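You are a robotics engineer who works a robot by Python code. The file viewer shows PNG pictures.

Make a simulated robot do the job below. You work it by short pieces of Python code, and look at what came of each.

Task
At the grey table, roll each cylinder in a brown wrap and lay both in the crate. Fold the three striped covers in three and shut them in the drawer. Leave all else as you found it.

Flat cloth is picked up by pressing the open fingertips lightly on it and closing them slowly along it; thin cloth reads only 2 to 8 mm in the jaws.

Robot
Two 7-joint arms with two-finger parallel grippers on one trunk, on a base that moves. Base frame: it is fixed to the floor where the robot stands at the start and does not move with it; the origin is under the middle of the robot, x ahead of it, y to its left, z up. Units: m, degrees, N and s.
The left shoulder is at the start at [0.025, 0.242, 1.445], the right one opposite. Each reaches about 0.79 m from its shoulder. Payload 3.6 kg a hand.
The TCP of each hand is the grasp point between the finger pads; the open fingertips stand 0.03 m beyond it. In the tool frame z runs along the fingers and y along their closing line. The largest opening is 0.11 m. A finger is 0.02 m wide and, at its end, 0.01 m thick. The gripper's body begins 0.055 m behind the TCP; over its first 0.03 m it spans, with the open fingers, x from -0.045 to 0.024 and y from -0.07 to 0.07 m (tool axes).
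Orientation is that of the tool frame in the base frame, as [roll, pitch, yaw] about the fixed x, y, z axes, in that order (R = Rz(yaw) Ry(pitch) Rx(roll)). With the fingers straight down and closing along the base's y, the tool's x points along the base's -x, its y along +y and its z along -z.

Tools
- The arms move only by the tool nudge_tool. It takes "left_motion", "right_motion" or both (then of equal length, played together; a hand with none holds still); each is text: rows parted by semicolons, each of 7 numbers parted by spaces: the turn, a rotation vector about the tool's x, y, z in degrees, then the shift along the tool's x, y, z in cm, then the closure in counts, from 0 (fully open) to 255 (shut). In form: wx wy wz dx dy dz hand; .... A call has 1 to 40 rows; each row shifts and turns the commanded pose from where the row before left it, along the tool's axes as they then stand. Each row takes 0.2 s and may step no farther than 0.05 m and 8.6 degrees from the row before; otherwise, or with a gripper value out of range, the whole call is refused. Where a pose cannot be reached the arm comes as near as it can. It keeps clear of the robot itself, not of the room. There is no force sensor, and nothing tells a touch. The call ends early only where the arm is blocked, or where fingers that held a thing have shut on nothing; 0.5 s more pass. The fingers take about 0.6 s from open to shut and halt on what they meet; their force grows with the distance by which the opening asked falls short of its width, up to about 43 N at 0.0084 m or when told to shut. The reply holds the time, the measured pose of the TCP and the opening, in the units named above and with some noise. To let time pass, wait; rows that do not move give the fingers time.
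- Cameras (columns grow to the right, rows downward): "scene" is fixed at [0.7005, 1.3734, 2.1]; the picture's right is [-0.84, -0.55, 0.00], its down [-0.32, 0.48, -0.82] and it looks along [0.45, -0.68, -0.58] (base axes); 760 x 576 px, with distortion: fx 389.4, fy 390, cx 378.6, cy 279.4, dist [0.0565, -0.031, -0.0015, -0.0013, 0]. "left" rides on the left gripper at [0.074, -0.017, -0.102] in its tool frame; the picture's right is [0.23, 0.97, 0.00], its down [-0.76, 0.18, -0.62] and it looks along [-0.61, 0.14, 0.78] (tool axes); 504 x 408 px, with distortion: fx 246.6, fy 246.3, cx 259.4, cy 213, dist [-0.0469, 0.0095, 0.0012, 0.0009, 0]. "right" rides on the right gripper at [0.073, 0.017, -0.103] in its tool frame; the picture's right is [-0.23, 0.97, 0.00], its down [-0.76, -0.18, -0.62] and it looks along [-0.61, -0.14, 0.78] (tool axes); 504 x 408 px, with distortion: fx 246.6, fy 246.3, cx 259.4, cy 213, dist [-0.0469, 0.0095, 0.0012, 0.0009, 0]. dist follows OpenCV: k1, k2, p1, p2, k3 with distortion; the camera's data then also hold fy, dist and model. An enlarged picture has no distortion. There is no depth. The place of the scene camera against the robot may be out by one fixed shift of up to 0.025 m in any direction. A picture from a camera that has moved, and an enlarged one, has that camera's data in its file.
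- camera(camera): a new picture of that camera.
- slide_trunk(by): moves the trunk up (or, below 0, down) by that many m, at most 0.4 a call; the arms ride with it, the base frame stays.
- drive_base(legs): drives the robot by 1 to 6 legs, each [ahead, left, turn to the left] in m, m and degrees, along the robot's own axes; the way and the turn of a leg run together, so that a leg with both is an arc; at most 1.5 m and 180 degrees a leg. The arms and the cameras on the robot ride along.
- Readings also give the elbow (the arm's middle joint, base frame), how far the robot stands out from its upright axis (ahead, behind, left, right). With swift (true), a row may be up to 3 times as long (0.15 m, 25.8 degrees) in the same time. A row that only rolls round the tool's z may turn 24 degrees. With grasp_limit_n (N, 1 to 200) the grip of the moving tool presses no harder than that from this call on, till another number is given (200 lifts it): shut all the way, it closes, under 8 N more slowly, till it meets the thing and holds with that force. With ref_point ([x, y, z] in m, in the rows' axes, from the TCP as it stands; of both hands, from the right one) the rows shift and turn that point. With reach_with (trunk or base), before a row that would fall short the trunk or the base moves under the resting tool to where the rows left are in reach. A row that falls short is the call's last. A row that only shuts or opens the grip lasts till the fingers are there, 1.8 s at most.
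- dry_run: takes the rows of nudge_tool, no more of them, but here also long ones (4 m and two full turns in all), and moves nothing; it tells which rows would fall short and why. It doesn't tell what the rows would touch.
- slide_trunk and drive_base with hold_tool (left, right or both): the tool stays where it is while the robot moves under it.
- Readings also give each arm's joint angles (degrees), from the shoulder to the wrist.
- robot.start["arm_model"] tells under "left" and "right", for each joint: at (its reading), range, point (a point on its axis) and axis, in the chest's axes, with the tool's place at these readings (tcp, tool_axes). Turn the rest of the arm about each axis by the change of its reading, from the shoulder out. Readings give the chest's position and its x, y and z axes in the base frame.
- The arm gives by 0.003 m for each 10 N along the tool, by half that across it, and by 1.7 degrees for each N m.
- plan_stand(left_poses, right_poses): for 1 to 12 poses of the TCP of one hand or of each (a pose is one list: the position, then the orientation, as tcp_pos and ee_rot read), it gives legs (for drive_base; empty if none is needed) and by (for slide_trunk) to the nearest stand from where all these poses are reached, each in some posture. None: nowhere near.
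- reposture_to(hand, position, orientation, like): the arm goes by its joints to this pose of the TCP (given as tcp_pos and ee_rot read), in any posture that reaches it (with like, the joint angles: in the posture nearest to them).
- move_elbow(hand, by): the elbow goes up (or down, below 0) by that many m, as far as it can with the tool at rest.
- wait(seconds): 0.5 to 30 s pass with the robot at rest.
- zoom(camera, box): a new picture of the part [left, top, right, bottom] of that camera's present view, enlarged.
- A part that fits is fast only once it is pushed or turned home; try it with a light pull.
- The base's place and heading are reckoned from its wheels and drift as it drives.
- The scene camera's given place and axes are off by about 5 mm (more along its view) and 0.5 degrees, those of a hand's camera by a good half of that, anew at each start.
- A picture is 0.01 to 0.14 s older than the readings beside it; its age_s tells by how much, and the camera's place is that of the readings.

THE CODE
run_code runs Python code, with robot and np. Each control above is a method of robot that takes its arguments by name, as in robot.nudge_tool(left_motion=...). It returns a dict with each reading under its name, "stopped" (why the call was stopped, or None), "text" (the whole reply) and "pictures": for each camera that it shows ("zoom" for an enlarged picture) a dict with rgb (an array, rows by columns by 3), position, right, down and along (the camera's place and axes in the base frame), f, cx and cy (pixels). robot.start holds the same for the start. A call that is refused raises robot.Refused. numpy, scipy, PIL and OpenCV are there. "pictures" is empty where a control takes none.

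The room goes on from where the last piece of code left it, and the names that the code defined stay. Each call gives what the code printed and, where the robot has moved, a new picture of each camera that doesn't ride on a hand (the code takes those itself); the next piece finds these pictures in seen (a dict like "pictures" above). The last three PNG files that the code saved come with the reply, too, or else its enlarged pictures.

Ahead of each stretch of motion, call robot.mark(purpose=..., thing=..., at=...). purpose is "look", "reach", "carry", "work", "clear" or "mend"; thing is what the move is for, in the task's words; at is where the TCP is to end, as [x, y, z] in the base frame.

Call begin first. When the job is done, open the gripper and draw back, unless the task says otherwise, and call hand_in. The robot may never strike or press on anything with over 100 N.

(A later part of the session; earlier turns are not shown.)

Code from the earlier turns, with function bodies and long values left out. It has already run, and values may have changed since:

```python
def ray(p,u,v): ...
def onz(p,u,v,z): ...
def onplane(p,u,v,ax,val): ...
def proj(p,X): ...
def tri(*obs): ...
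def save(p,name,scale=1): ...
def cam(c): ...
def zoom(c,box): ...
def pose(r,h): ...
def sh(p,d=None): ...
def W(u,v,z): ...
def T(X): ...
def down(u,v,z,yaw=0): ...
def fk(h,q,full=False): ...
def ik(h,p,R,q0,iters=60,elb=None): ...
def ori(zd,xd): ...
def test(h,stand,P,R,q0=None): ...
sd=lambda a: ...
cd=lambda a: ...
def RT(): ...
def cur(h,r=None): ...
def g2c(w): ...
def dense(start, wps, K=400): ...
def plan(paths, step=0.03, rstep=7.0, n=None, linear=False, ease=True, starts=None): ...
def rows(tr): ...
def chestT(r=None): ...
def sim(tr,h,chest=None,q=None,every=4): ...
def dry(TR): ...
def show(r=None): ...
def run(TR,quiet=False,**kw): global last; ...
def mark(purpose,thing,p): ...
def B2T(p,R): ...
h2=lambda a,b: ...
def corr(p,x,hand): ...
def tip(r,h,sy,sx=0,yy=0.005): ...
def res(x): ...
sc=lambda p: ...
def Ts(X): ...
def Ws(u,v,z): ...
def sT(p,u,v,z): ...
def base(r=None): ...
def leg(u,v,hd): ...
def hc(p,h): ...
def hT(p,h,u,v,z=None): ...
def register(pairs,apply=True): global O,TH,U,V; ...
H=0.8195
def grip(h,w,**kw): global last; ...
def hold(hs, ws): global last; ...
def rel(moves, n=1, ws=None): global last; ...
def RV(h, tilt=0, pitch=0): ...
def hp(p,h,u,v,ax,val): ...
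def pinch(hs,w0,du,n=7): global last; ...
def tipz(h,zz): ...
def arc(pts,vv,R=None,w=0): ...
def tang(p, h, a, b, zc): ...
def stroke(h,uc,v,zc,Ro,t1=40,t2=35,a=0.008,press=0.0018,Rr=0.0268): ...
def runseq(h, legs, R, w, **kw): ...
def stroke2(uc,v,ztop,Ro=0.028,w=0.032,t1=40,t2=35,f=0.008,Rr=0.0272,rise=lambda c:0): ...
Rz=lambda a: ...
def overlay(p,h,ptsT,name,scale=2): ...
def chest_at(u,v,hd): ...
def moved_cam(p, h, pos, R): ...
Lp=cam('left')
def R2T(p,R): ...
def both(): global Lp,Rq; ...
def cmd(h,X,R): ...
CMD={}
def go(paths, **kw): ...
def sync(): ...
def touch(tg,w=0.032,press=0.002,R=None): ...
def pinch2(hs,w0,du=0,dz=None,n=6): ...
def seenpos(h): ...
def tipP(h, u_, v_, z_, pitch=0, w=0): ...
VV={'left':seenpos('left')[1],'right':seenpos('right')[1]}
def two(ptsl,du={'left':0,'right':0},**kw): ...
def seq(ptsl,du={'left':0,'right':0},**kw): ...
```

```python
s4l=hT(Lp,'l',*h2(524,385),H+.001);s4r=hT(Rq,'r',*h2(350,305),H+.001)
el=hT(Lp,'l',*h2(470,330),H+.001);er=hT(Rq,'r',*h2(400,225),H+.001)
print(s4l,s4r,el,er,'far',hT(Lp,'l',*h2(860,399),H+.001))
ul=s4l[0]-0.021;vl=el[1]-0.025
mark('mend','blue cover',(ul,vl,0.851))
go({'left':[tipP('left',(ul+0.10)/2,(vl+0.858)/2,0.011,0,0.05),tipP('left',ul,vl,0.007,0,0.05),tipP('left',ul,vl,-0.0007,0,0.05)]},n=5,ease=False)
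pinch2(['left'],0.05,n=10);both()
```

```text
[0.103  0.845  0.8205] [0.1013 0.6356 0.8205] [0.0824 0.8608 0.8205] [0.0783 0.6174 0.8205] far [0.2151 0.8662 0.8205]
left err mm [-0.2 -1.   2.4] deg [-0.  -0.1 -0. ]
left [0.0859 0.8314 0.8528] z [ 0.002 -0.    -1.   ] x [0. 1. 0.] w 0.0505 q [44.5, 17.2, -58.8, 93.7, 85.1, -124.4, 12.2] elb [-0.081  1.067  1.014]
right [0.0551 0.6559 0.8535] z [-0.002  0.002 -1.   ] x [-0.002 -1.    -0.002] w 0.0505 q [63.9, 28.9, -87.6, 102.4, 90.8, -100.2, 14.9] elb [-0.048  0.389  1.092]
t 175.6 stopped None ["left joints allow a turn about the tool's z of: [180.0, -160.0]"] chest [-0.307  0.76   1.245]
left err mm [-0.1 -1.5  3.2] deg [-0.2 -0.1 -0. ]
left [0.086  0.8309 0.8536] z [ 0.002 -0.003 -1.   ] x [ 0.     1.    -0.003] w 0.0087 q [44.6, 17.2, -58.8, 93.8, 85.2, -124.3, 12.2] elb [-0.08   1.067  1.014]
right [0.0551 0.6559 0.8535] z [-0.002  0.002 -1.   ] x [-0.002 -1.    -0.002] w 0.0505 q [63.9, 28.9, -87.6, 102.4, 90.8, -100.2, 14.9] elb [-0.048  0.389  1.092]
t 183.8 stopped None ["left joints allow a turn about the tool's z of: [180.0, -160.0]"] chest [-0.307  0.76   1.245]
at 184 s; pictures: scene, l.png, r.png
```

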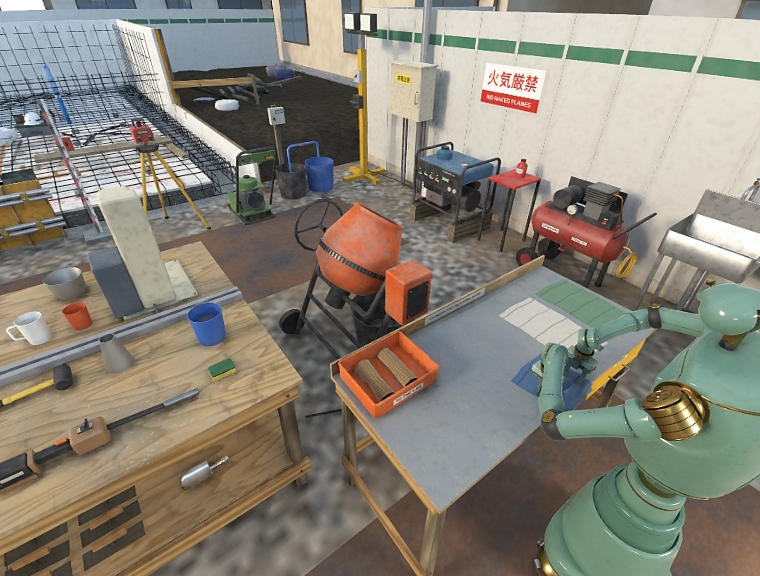

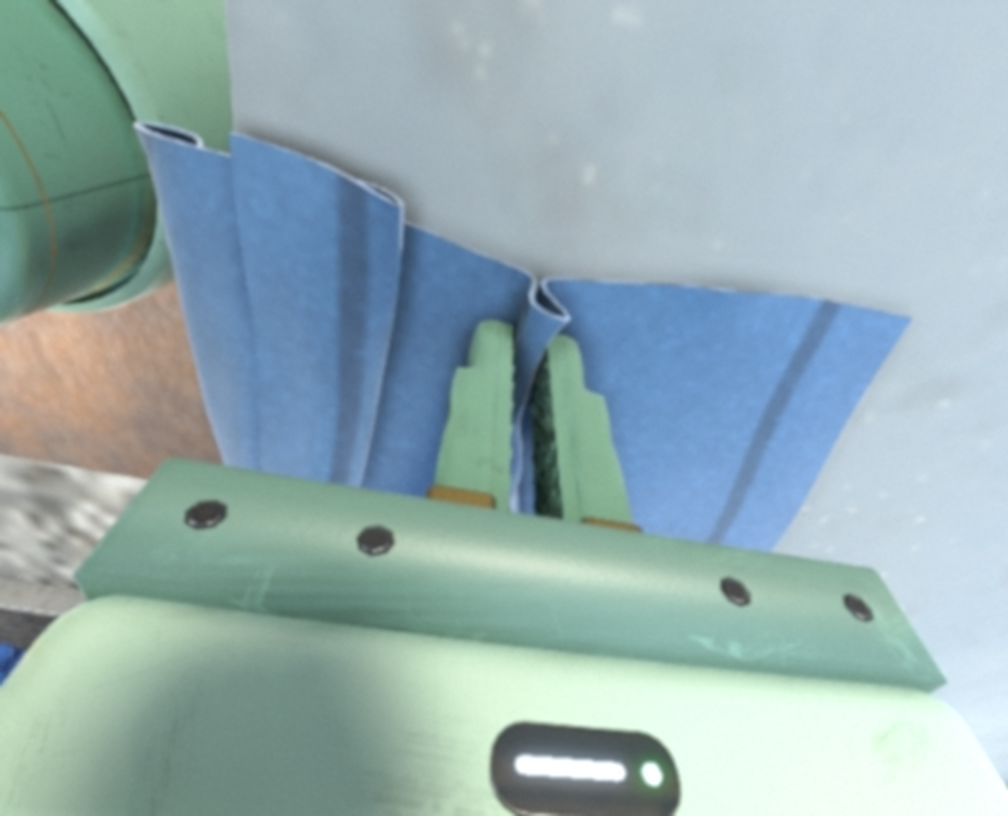

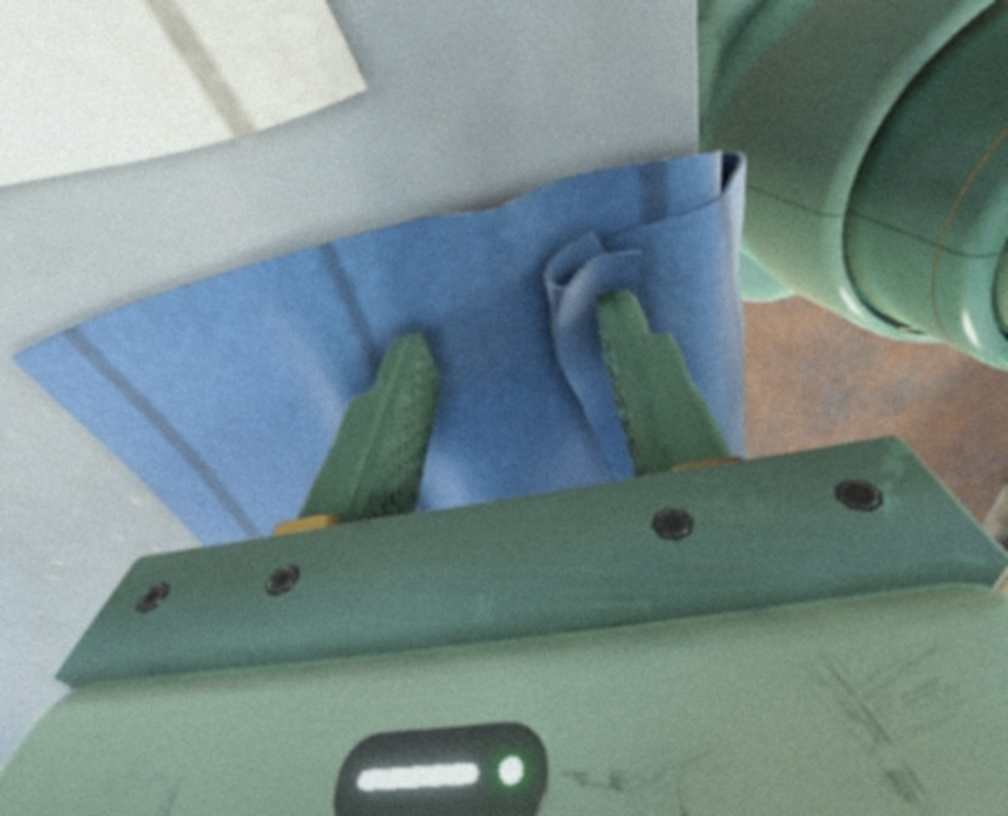

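```python
ur=0.081;vr=0.643
mark('mend','blue cover',(ur,vr,0.849))
go({'right':[tipP('right',0.060,VV['right'],0.018,0,0.05),tipP('right',ur,vr,0.014,0,0.05),tipP('right',ur,vr,-0.0007,0,0.05)]},n=6,ease=False)
pinch2(['right'],0.05,n=10);both()
```

```text
right err mm [-0.7 -0.5  3.3] deg [-0.   0.2  0.2]
left [0.0858 0.8311 0.8536] z [ 0.003 -0.003 -1.   ] x [ 0.     1.    -0.003] w 0.0087 q [44.6, 17.2, -58.8, 93.8, 85.1, -124.3, 12.2] elb [-0.08   1.067  1.014]
right [0.078  0.6401 0.8514] z [-0.003 -0.    -1.   ] x [ 0.003 -1.     0.   ] w 0.0496 q [64.1, 29.8, -86.1, 98.1, 91.5, -98.8, 8.7] elb [-0.049  0.385  1.095]
t 186.2 stopped None ["right joints allow a turn about the tool's z of: [160.0, -180.0]"] chest [-0.307  0.76   1.245]
right err mm [-0.8  0.2  3.1] deg [-0.   0.2  0.1]
left [0.0857 0.8312 0.8537] z [ 0.003 -0.003 -1.   ] x [ 0.     1.    -0.003] w 0.0087 q [44.6, 17.2, -58.8, 93.8, 85.1, -124.3, 12.2] elb [-0.08   1.067  1.014]
right [0.0779 0.6408 0.8512] z [-0.003 -0.    -1.   ] x [ 0.001 -1.     0.   ] w 0.0 q [64.1, 29.6, -86.2, 98.0, 91.6, -98.8, 8.9] elb [-0.048  0.386  1.095]
t 190.4 stopped None ["right joints allow a turn about the tool's z of: [160.0, -180.0]"] chest [-0.308  0.76   1.245]
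at 190 s; pictures: scene, l.png, r.png
```

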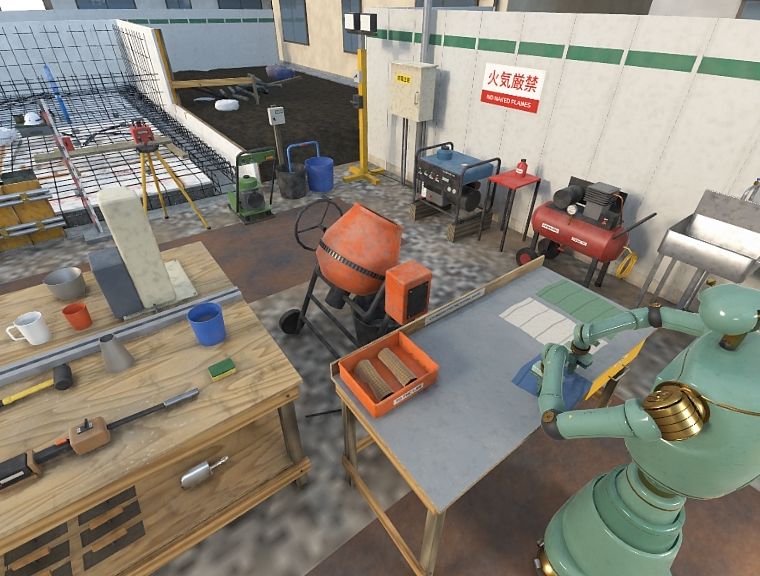

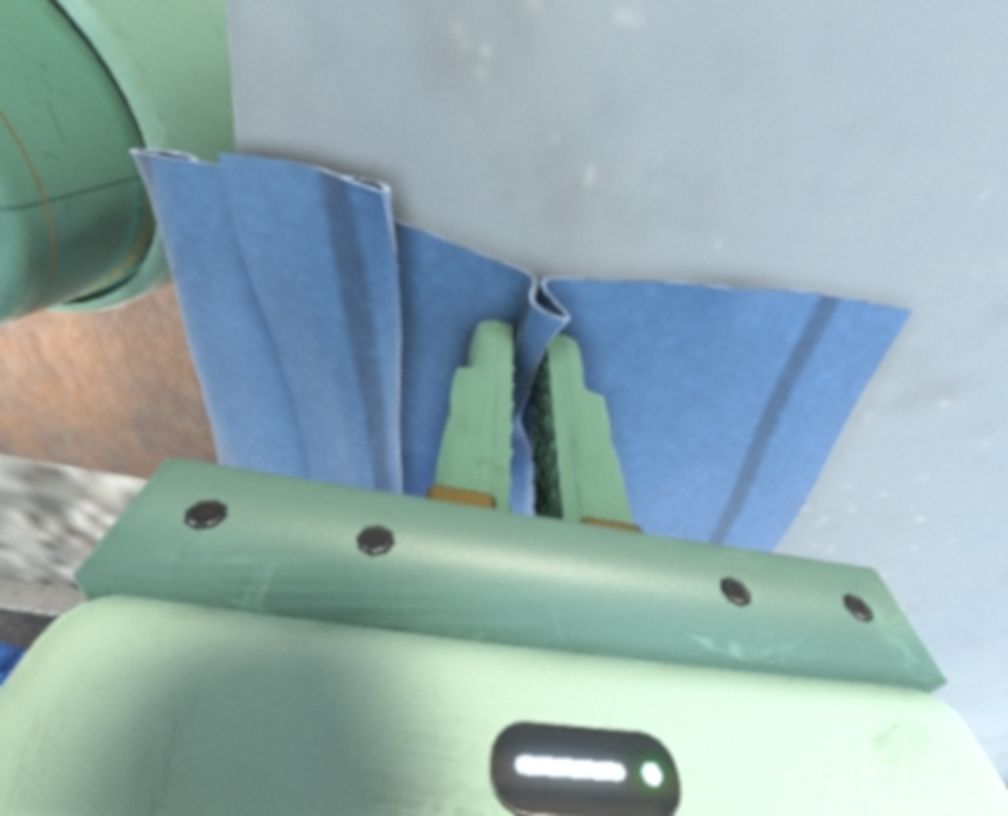

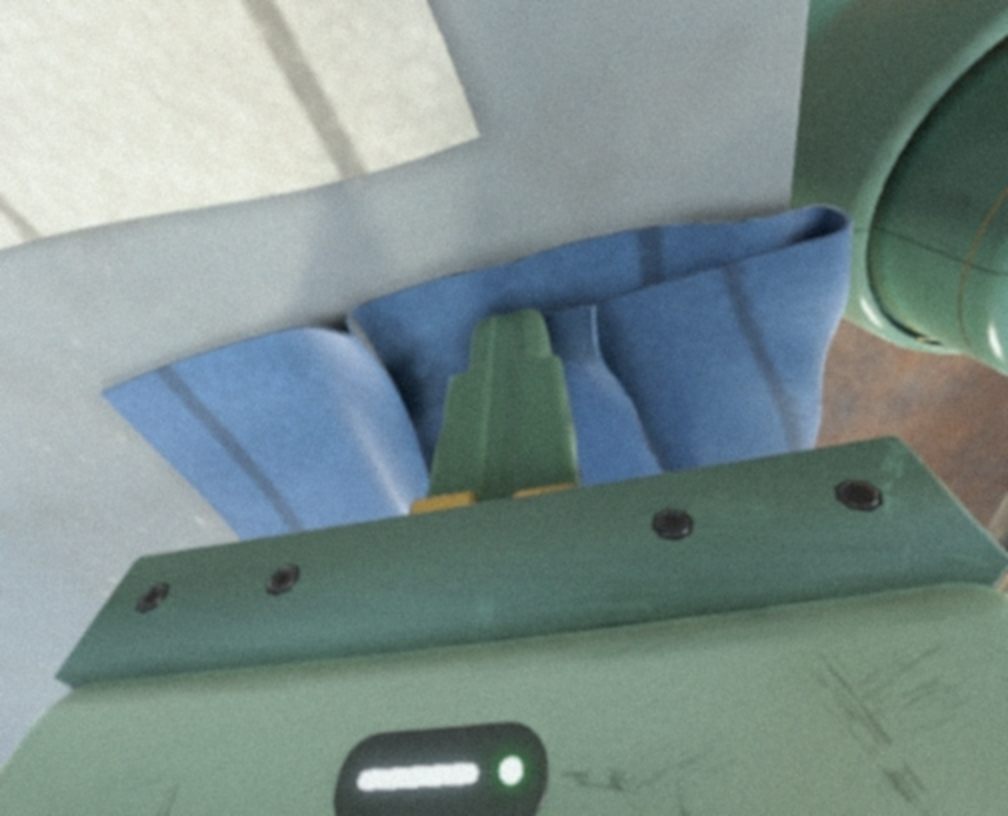

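```python
print('left: s5',hT(Lp,'l',*h2(828,298),H+.001)-seenpos('left'),'far',hT(Lp,'l',*h2(910,310),H+.001)-seenpos('left'))
go({'right':[tipP('right',0.076,vr,0.001,0,0),tipP('right',0.042,vr,0.001,0,0)]},step=0.01,ease=False,quiet=True)
go({'right':[tipP('right',0.042,vr,0.02,0,0),tipP('right',0.075,vr,0.04,0,0.05)]},step=0.012,ease=False)
both()
```

```text
left: s5 [ 0.0806  0.0385 -0.0332] far [ 0.1065  0.0412 -0.0332]
right err mm [-0.7 -0.8 -0.1] deg [-0.  -0.1 -0. ]
left [0.0859 0.831  0.8536] z [ 0.002 -0.003 -1.   ] x [ 0.     1.    -0.003] w 0.0087 q [44.6, 17.2, -58.8, 93.8, 85.2, -124.3, 12.2] elb [-0.08   1.067  1.014]
right [0.072  0.6398 0.8887] z [ 0.002 -0.    -1.   ] x [-0. -1. -0.] w 0.0499 q [68.4, 31.6, -86.3, 104.0, 96.8, -102.8, 14.1] elb [-0.042  0.376  1.115]
t 193.9 stopped None ["right joints allow a turn about the tool's z of: [160.0, -180.0]"] chest [-0.307  0.76   1.245]
at 194 s; pictures: scene, l.png, r.png
```

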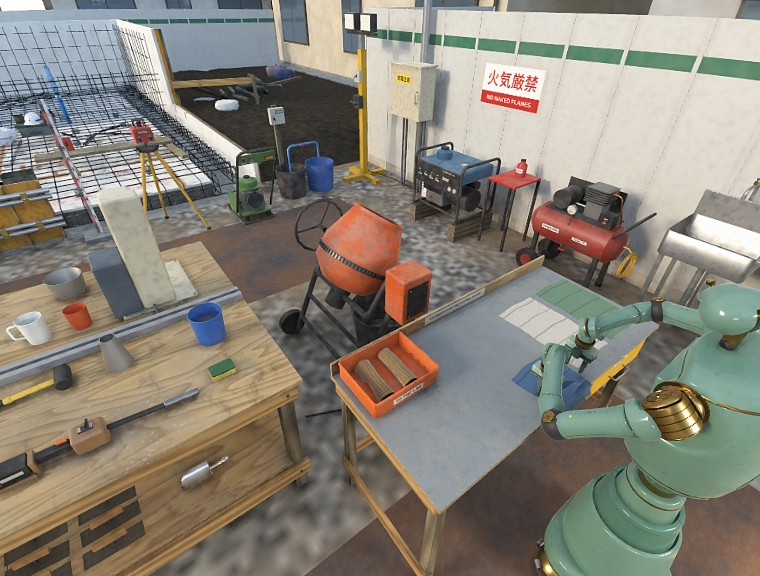

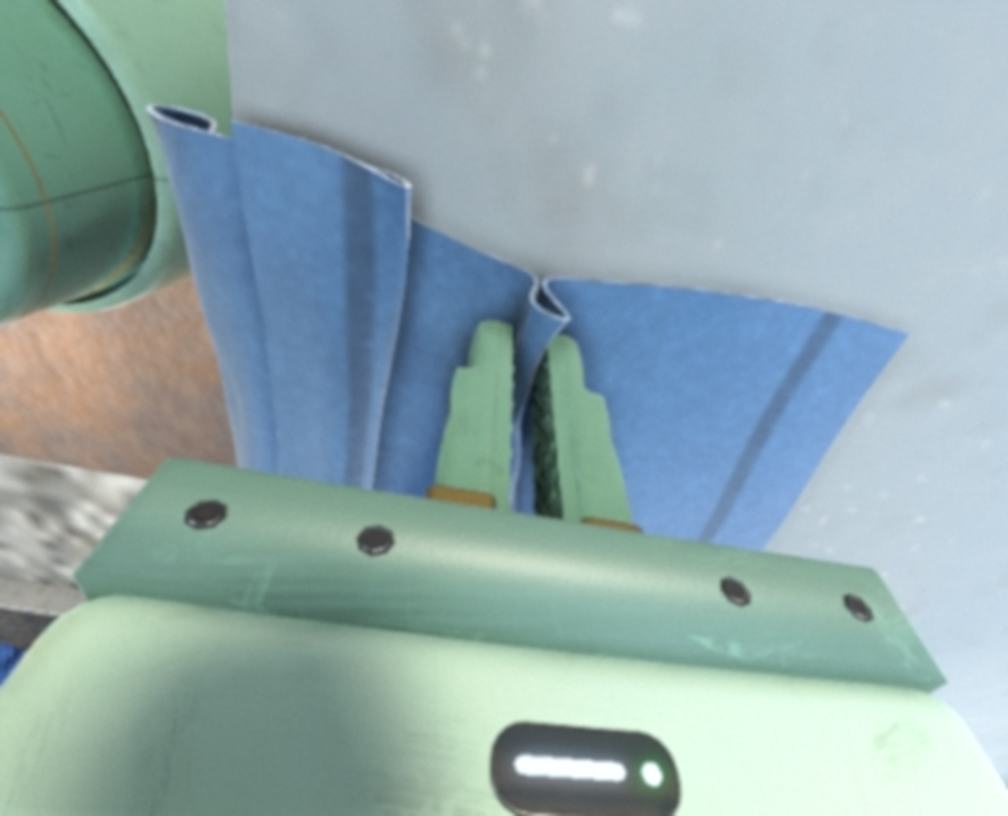

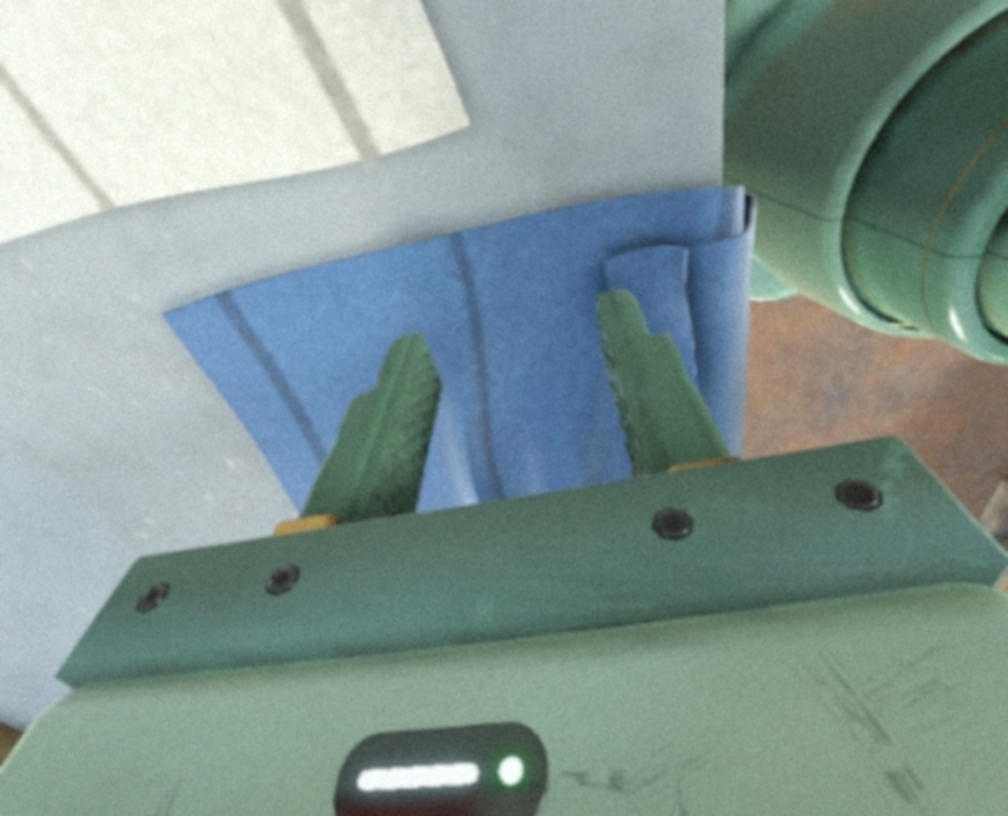

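```python
s4=hT(Rq,'r',*h2(463,265),H+.001);cr=hT(Rq,'r',*h2(603,262),H+.004);e1=hT(Rq,'r',*h2(520,218),H+.001);fr=hT(Rq,'r',*h2(163,315),H+.001)
print(s4,cr,e1,fr)
ur=max(s4[0]-0.013,cr[0]+0.003+0.033);vr=e1[1]+0.015;print(ur,vr)
go({'right':[tipP('right',ur,vr,0.016,0,0.047),tipP('right',ur,vr,-0.0007,0,0.047)]},n=5,ease=False)
both()
```

```text
[0.089  0.6276 0.8205] [0.0409 0.6367 0.8235] [0.0657 0.6166 0.8205] [0.207  0.6184 0.8205]
0.07692062344359185 0.6316203516324768
right err mm [-0.3 -0.9  2.2] deg [-0.  -0.1 -0. ]
left [0.0856 0.8311 0.8537] z [ 0.003 -0.003 -1.   ] x [ 0.     1.    -0.003] w 0.0087 q [44.6, 17.2, -58.8, 93.8, 85.1, -124.2, 12.1] elb [-0.08   1.067  1.014]
right [0.0743 0.6283 0.8503] z [ 0.002 -0.    -1.   ] x [-0. -1. -0.] w 0.0471 q [63.8, 31.9, -86.2, 99.7, 90.8, -98.0, 8.2] elb [-0.053  0.374  1.096]
t 195.3 stopped None ["right joints allow a turn about the tool's z of: [160.0, -180.0]"] chest [-0.308  0.76   1.245]
at 195 s; pictures: scene, l.png, r.png
```

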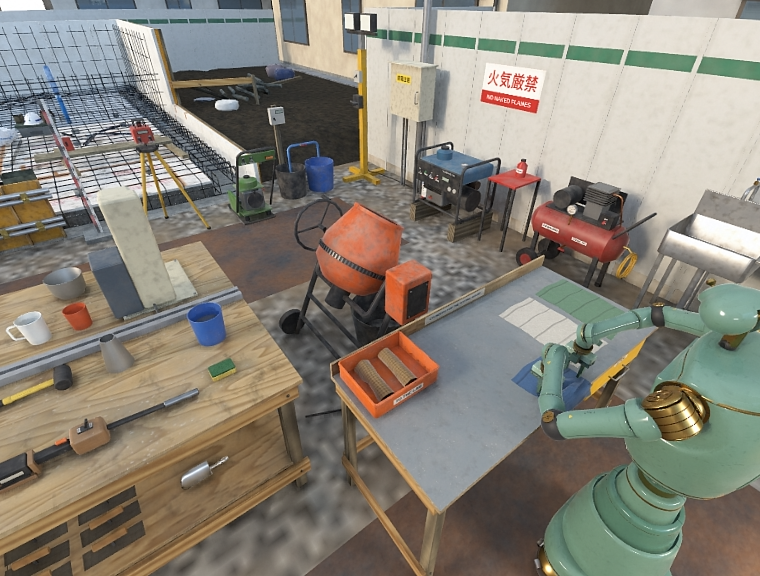

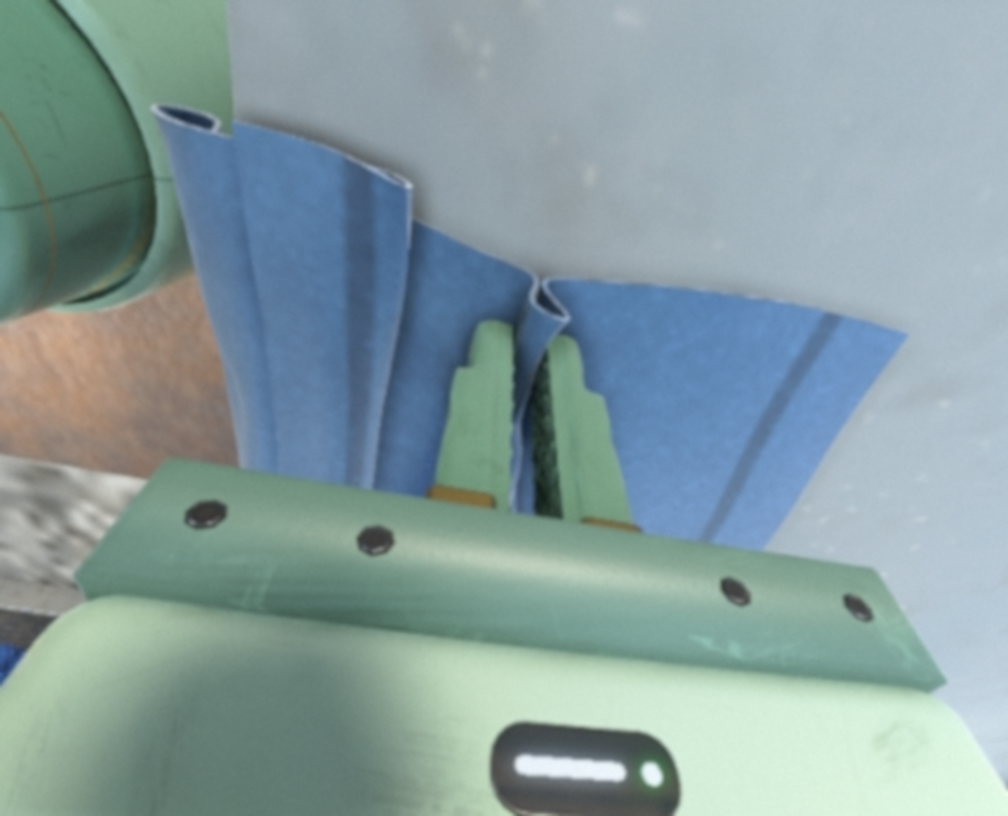

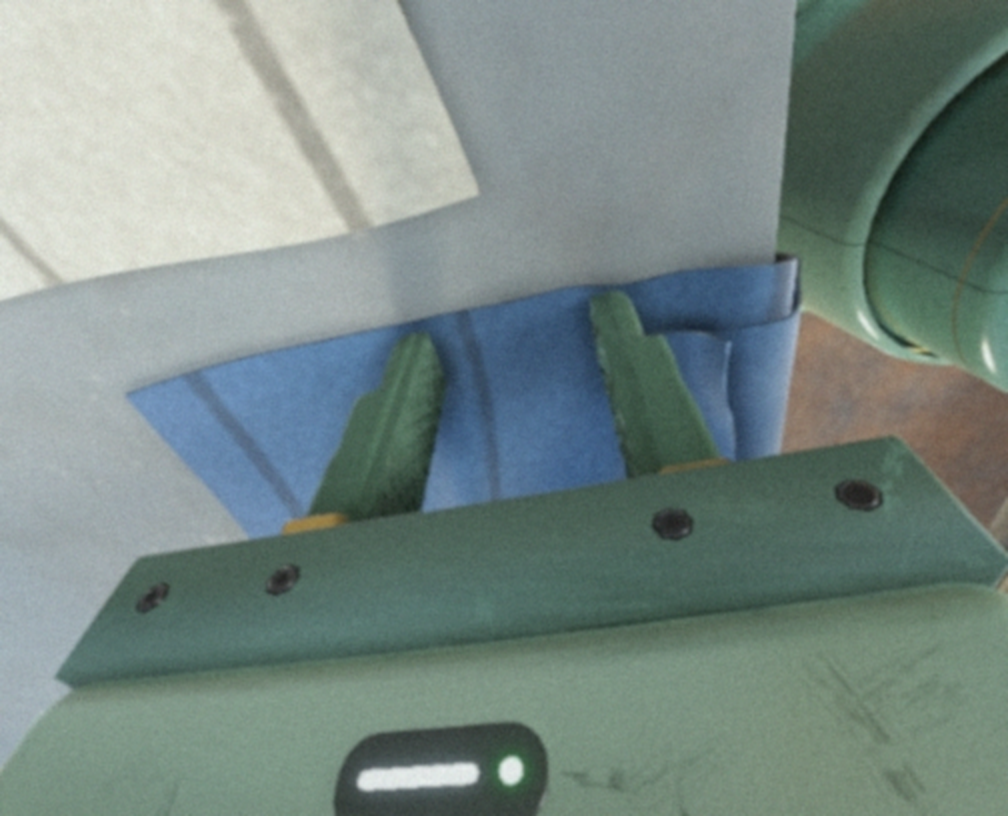

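```python
pinch2(['right'],0.047,n=9);both()
```

```text
right err mm [-0.3 -0.3  2.1] deg [-0.   0.   0.3]
left [0.0856 0.8311 0.8537] z [ 0.003 -0.003 -1.   ] x [ 0.     1.    -0.003] w 0.0087 q [44.6, 17.2, -58.8, 93.8, 85.1, -124.2, 12.1] elb [-0.08   1.067  1.014]
right [0.0743 0.629  0.8502] z [-0. -0. -1.] x [ 0.005 -1.     0.   ] w 0.0022 q [63.8, 31.8, -86.3, 99.6, 90.9, -98.1, 8.0] elb [-0.054  0.375  1.096]
t 197.9 stopped None ["right joints allow a turn about the tool's z of: [160.0, -180.0]"] chest [-0.308  0.76   1.244]
at 198 s; pictures: scene, l.png, r.png
```

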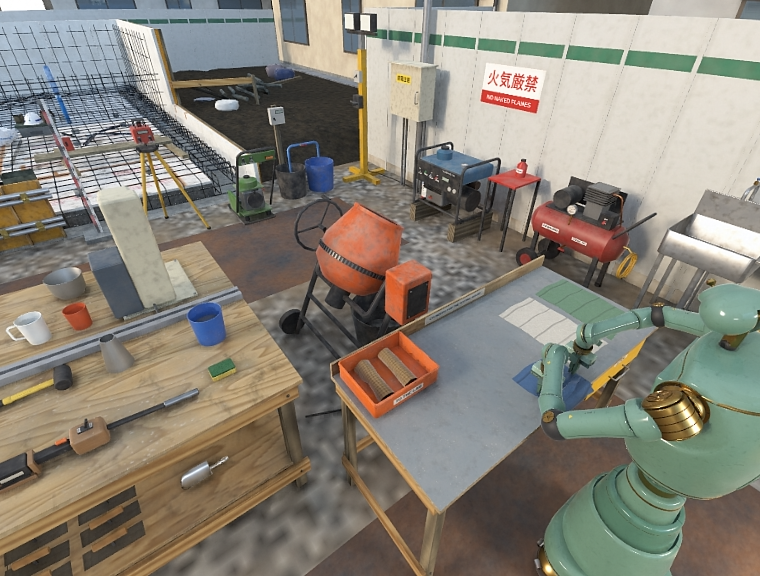

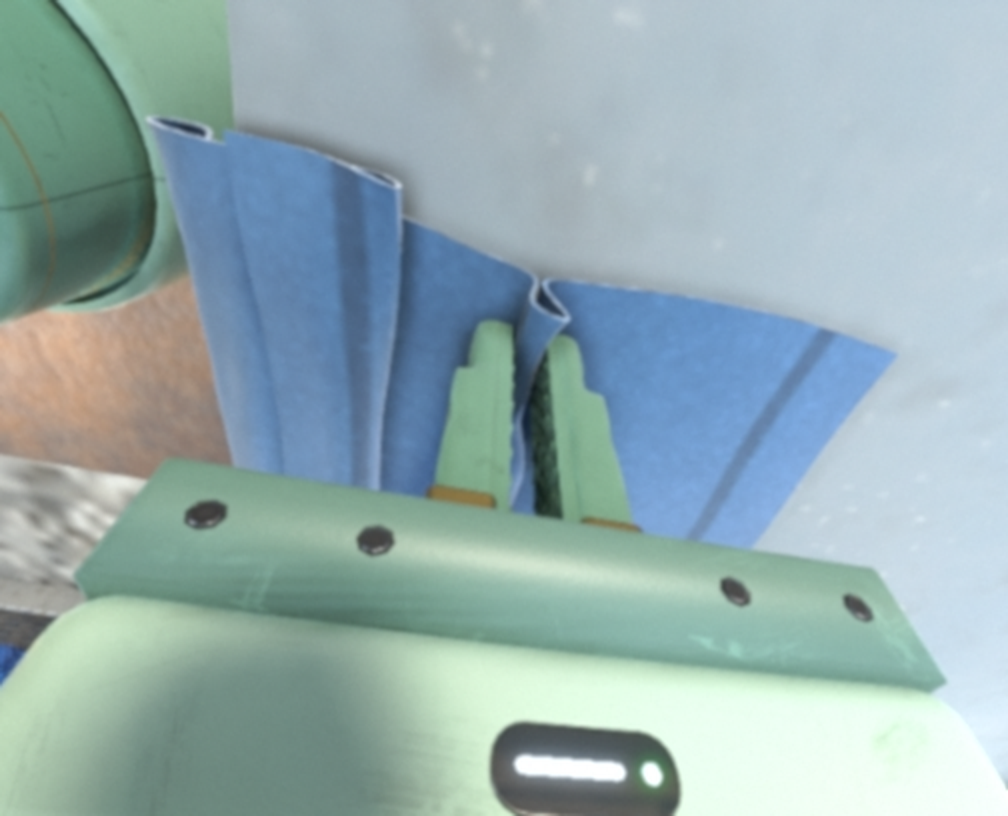

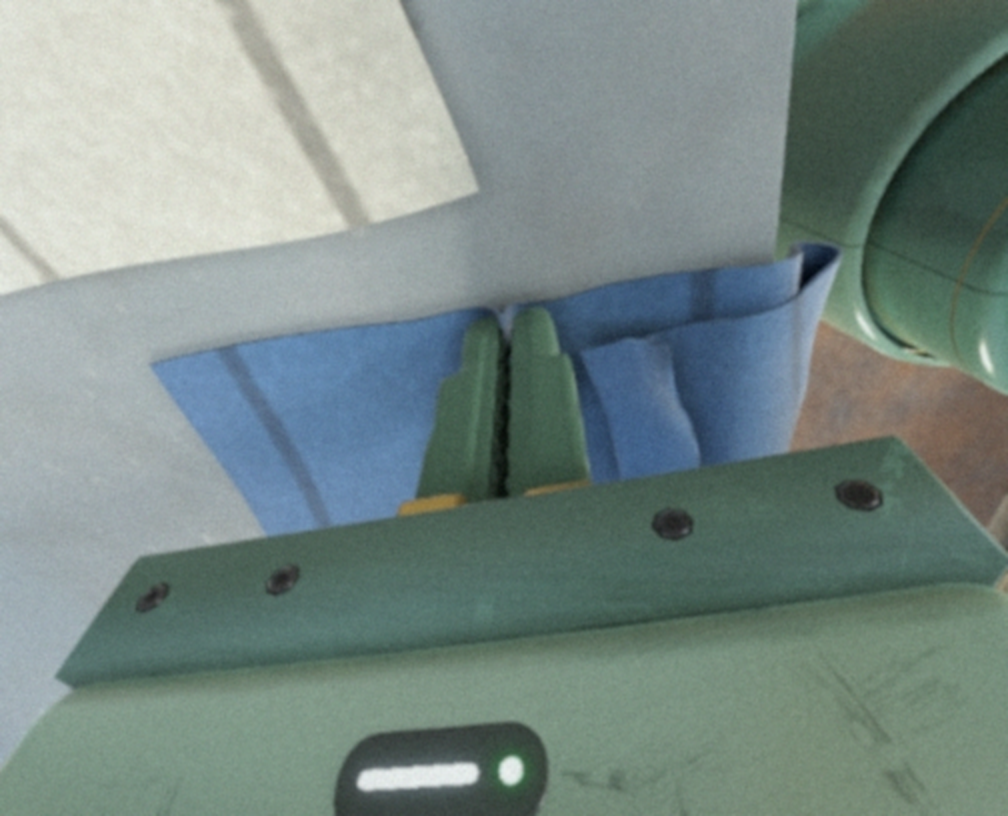

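```python
import inspect
show()
print(VV, CMD)
both()
p=robot.camera(camera='scene')['pictures']['scene']
```

```text
left [0.0856 0.8311 0.8537] z [ 0.003 -0.003 -1.   ] x [ 0.     1.    -0.003] w 0.0087 q [44.6, 17.2, -58.8, 93.8, 85.1, -124.2, 12.1] elb [-0.08   1.067  1.014]
right [0.0743 0.629  0.8502] z [-0. -0. -1.] x [ 0.005 -1.     0.   ] w 0.0022 q [63.8, 31.8, -86.3, 99.6, 90.9, -98.1, 8.0] elb [-0.054  0.375  1.096]
t 197.9 stopped None ["right joints allow a turn about the tool's z of: [160.0, -180.0]"] chest [-0.308  0.76   1.244]
{'left': np.float64(0.8586119775151203), 'right': np.float64(0.6595484101958577)} {'left': (array([0.0861, 0.8324, 0.8504]), array([[ 0.,  1.,  0.],
       [ 1.,  0.,  0.],
       [ 0.,  0., -1.]]), 0), 'right': (array([0.0746, 0.6292, 0.8481]), array([[ 0., -1.,  0.],
       [-1.,  0., -0.],
       [ 0.,  0., -1.]]), 0)}
at 198 s; pictures: l.png, r.png
```

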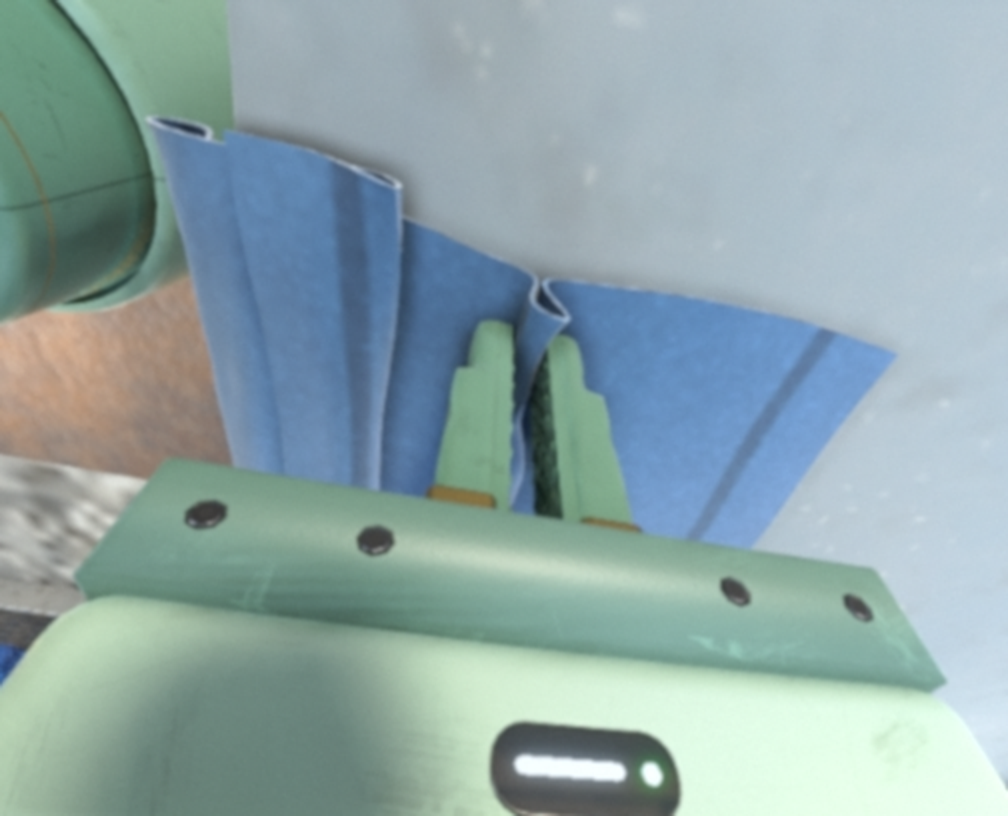

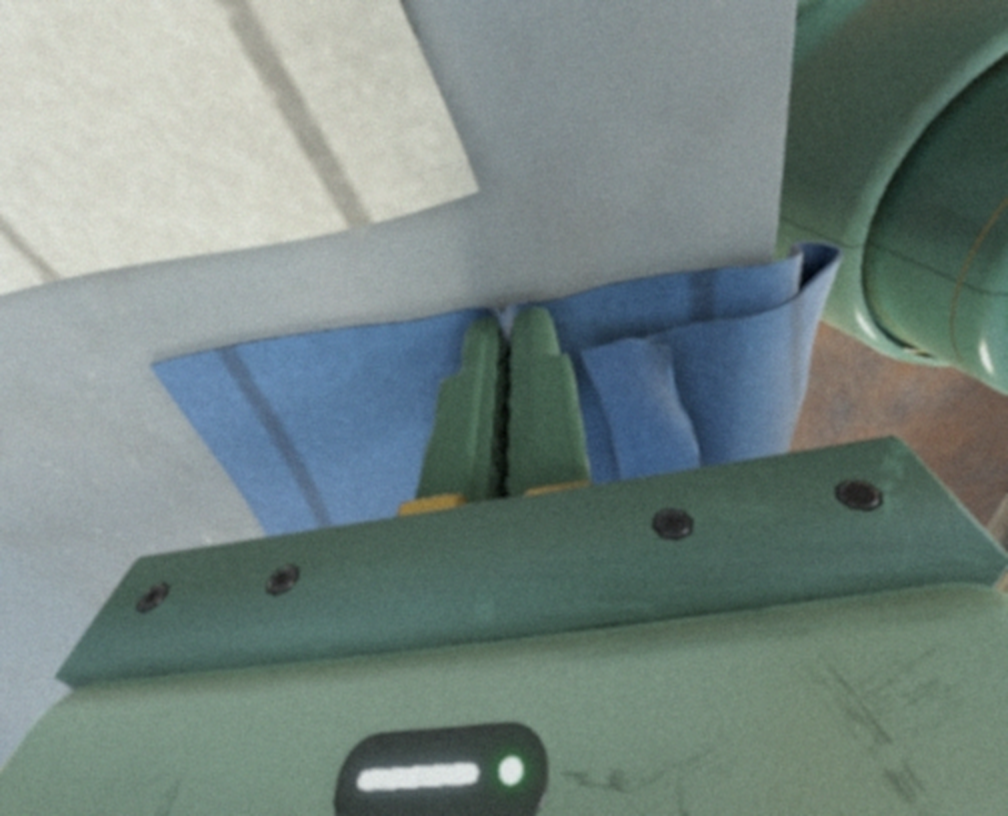

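```python
VV={h:seenpos(h)[1] for h in ('left','right')}
print(VV,{h:seenpos(h) for h in VV})
for h in VV: print(h,tipP(h,seenpos(h)[0],VV[h],0)[0],CMD[h][0])
print(proj(p,W(0.1,0.73,0.82)) if True else '')
save(p,'s.png')
TR=plan({h:[tipP(h,0.06,VV[h],0.29)] for h in VV},starts=CMD)
dry(TR)
```

```text
{'left': np.float64(0.8345248593024193), 'right': np.float64(0.6313744616520142)} {'left': array([0.0815, 0.8345, 0.8537]), 'right': array([0.0766, 0.6314, 0.8502])}
left [0.0856 0.8311 0.8511] [0.0861 0.8324 0.8504]
right [0.0743 0.629  0.8488] [0.0746 0.6292 0.8481]
[[552.8686 379.7546]]
DRY every row is in reach
at 198 s; pictures: scene, s.png
```

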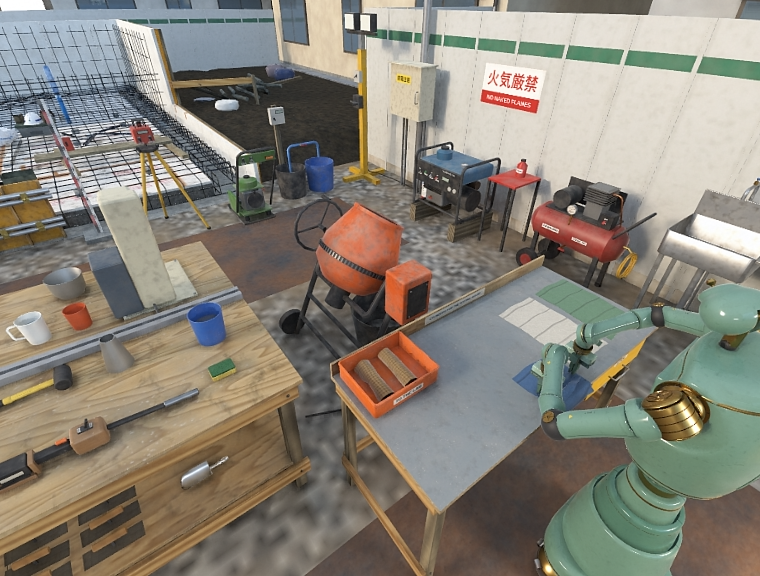

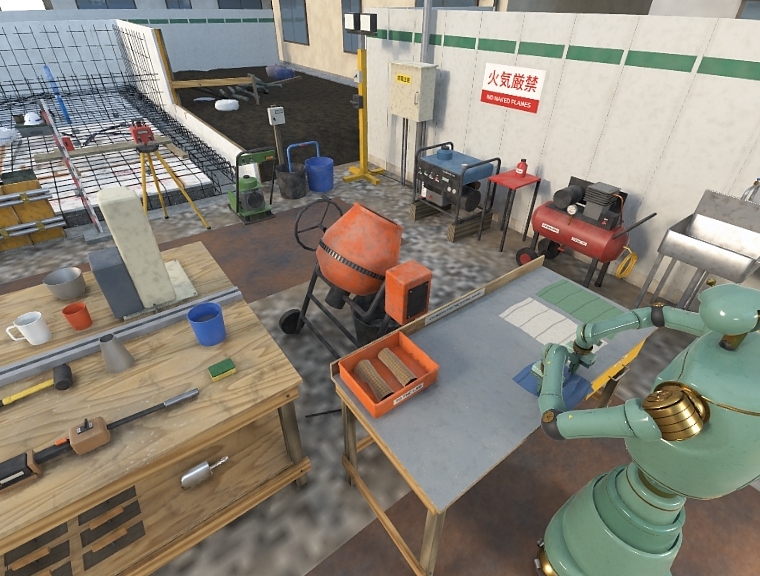

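```python
mark('mend','blue striped cover',(0.06,0.73,H+0.32))
two([(0.07,0.10),(0.06,0.29)],step=0.025)
both()
z=zoom('scene',[480,290,640,430]);save(z,'z.png')
```

```text
left err mm [-0.3 -0.6  0.7] deg [ 0.1 -0.2 -0. ]
right err mm [-0.3 -0.3 -0.8] deg [-0.   0.   0.2]
left [0.0638 0.8305 1.1418] z [ 0.003  0.002 -1.   ] x [0.    1.    0.002] w 0.0068 q [95.2, 24.6, -72.4, 108.9, 145.9, -135.7, 46.5] elb [0.013 1.102 1.248]
right [0.0574 0.6286 1.138 ] z [-0. -0. -1.] x [ 0.003 -1.     0.   ] w 0.0022 q [104.9, 36.0, -84.2, 114.5, 142.1, -119.8, 29.4] elb [-0.027  0.354  1.288]
t 201.3 stopped None ["left joints allow a turn about the tool's z of: [240.0, -190.0]", "right joints allow a turn about the tool's z of: [190.0, -230.0]"] chest [-0.306  0.76   1.244]
at 202 s; pictures: scene, l.png, r.png, z.png
```

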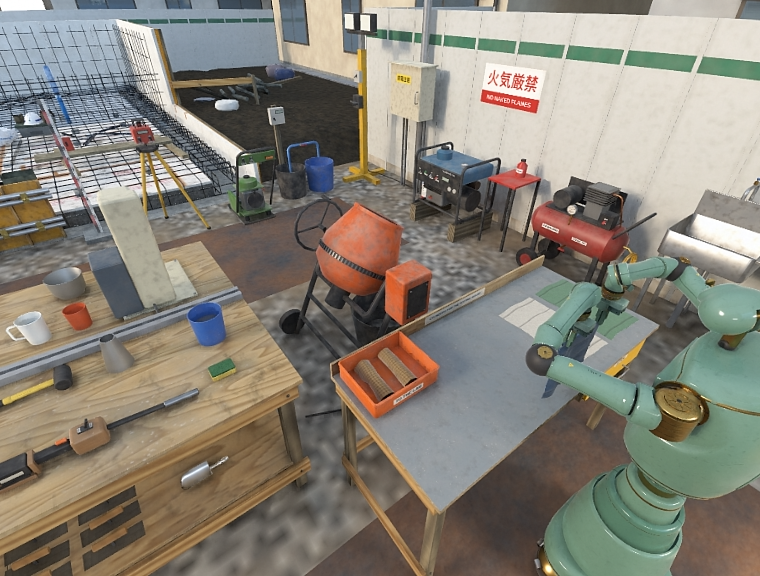

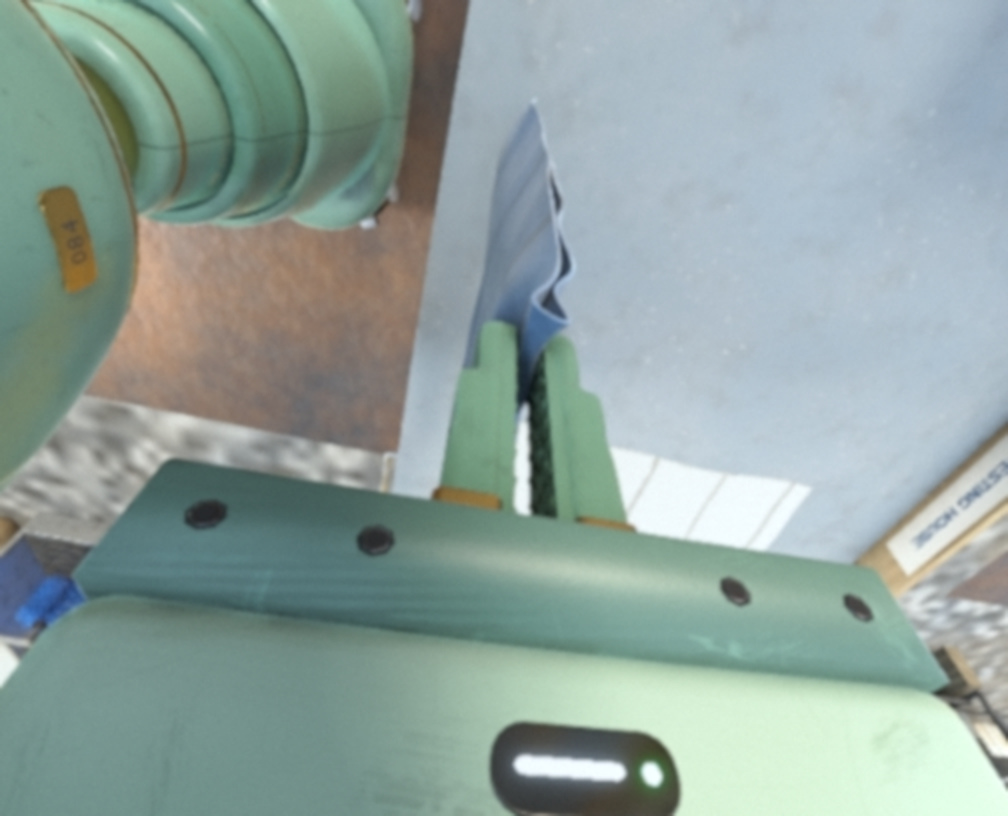

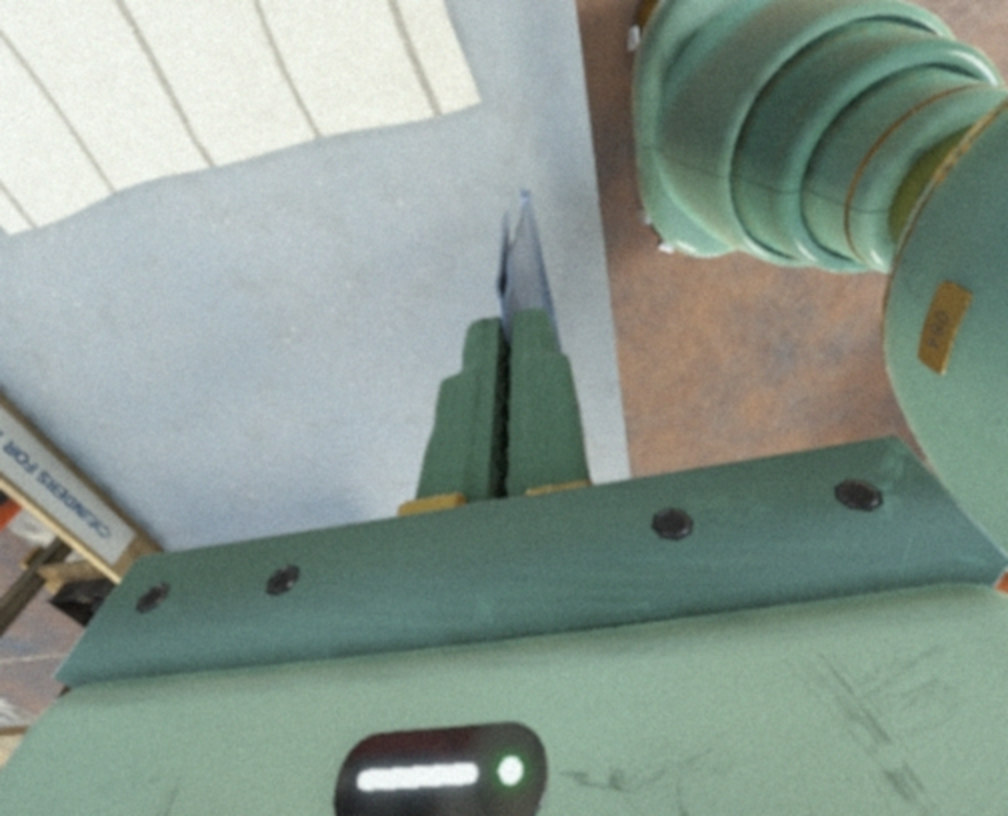

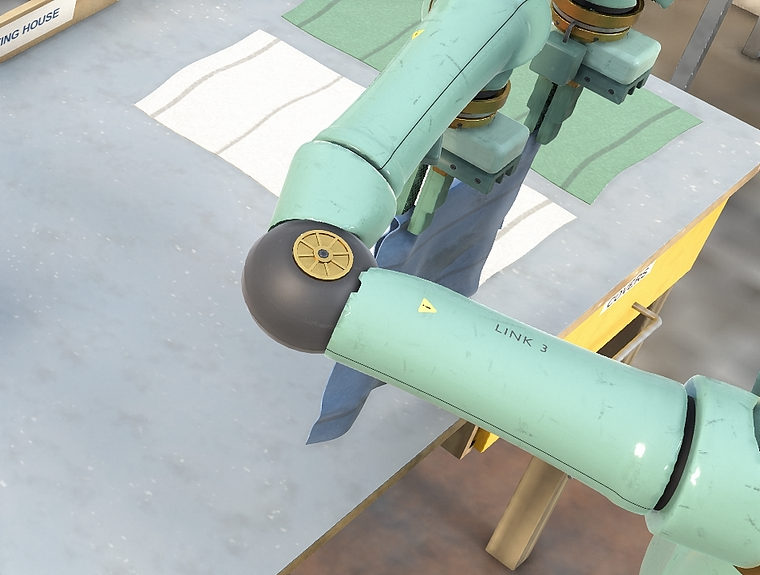

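```python
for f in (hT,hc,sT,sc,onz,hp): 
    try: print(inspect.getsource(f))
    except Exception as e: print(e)
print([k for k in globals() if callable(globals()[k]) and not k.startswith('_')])
for zz in (0.82,0.83,0.84,0.85,0.86,0.87):
    print(zz,hT(Lp,'l',*h2(533,102),zz).round(3),sT(z,308,443,zz).round(3),hT(Rq,'r',*h2(525,190),zz).round(3))
```

```text
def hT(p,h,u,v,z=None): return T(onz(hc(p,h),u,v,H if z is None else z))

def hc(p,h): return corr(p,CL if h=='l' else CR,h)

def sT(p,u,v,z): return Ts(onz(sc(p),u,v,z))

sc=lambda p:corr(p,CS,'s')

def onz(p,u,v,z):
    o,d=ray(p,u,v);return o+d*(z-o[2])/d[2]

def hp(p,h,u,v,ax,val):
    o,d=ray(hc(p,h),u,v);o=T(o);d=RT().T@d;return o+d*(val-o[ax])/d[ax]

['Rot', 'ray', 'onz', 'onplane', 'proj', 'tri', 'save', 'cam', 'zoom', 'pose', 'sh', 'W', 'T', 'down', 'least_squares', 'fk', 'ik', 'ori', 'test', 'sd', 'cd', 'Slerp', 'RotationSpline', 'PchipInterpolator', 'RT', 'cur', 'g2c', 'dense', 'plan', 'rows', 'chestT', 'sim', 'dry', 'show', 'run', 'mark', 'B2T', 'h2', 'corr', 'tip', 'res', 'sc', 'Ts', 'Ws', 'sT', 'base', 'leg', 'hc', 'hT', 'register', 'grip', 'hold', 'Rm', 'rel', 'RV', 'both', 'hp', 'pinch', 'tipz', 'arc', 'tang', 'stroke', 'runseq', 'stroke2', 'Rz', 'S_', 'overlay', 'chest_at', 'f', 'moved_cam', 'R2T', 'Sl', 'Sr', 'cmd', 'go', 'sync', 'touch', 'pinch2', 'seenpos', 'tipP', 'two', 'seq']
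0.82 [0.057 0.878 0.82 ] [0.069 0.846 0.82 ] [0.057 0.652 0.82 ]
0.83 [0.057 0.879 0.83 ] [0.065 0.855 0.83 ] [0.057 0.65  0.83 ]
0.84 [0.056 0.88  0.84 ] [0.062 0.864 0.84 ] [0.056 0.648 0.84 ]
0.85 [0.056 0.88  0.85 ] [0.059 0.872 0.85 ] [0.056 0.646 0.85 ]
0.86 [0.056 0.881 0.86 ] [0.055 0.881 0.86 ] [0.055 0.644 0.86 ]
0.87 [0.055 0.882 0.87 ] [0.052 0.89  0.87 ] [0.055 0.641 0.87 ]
at 202 s; pictures: none, as the robot has not moved
```

```python
zl=zoom('left',[205,35,345,205]);zr=zoom('right',[205,75,315,195]);save(zl,'zl.png');save(zr,'zr.png')
z=zoom('scene',[530,305,610,405]);save(z,'z.png')
```

```text
at 202 s; pictures: zl.png, zr.png, z.png
```

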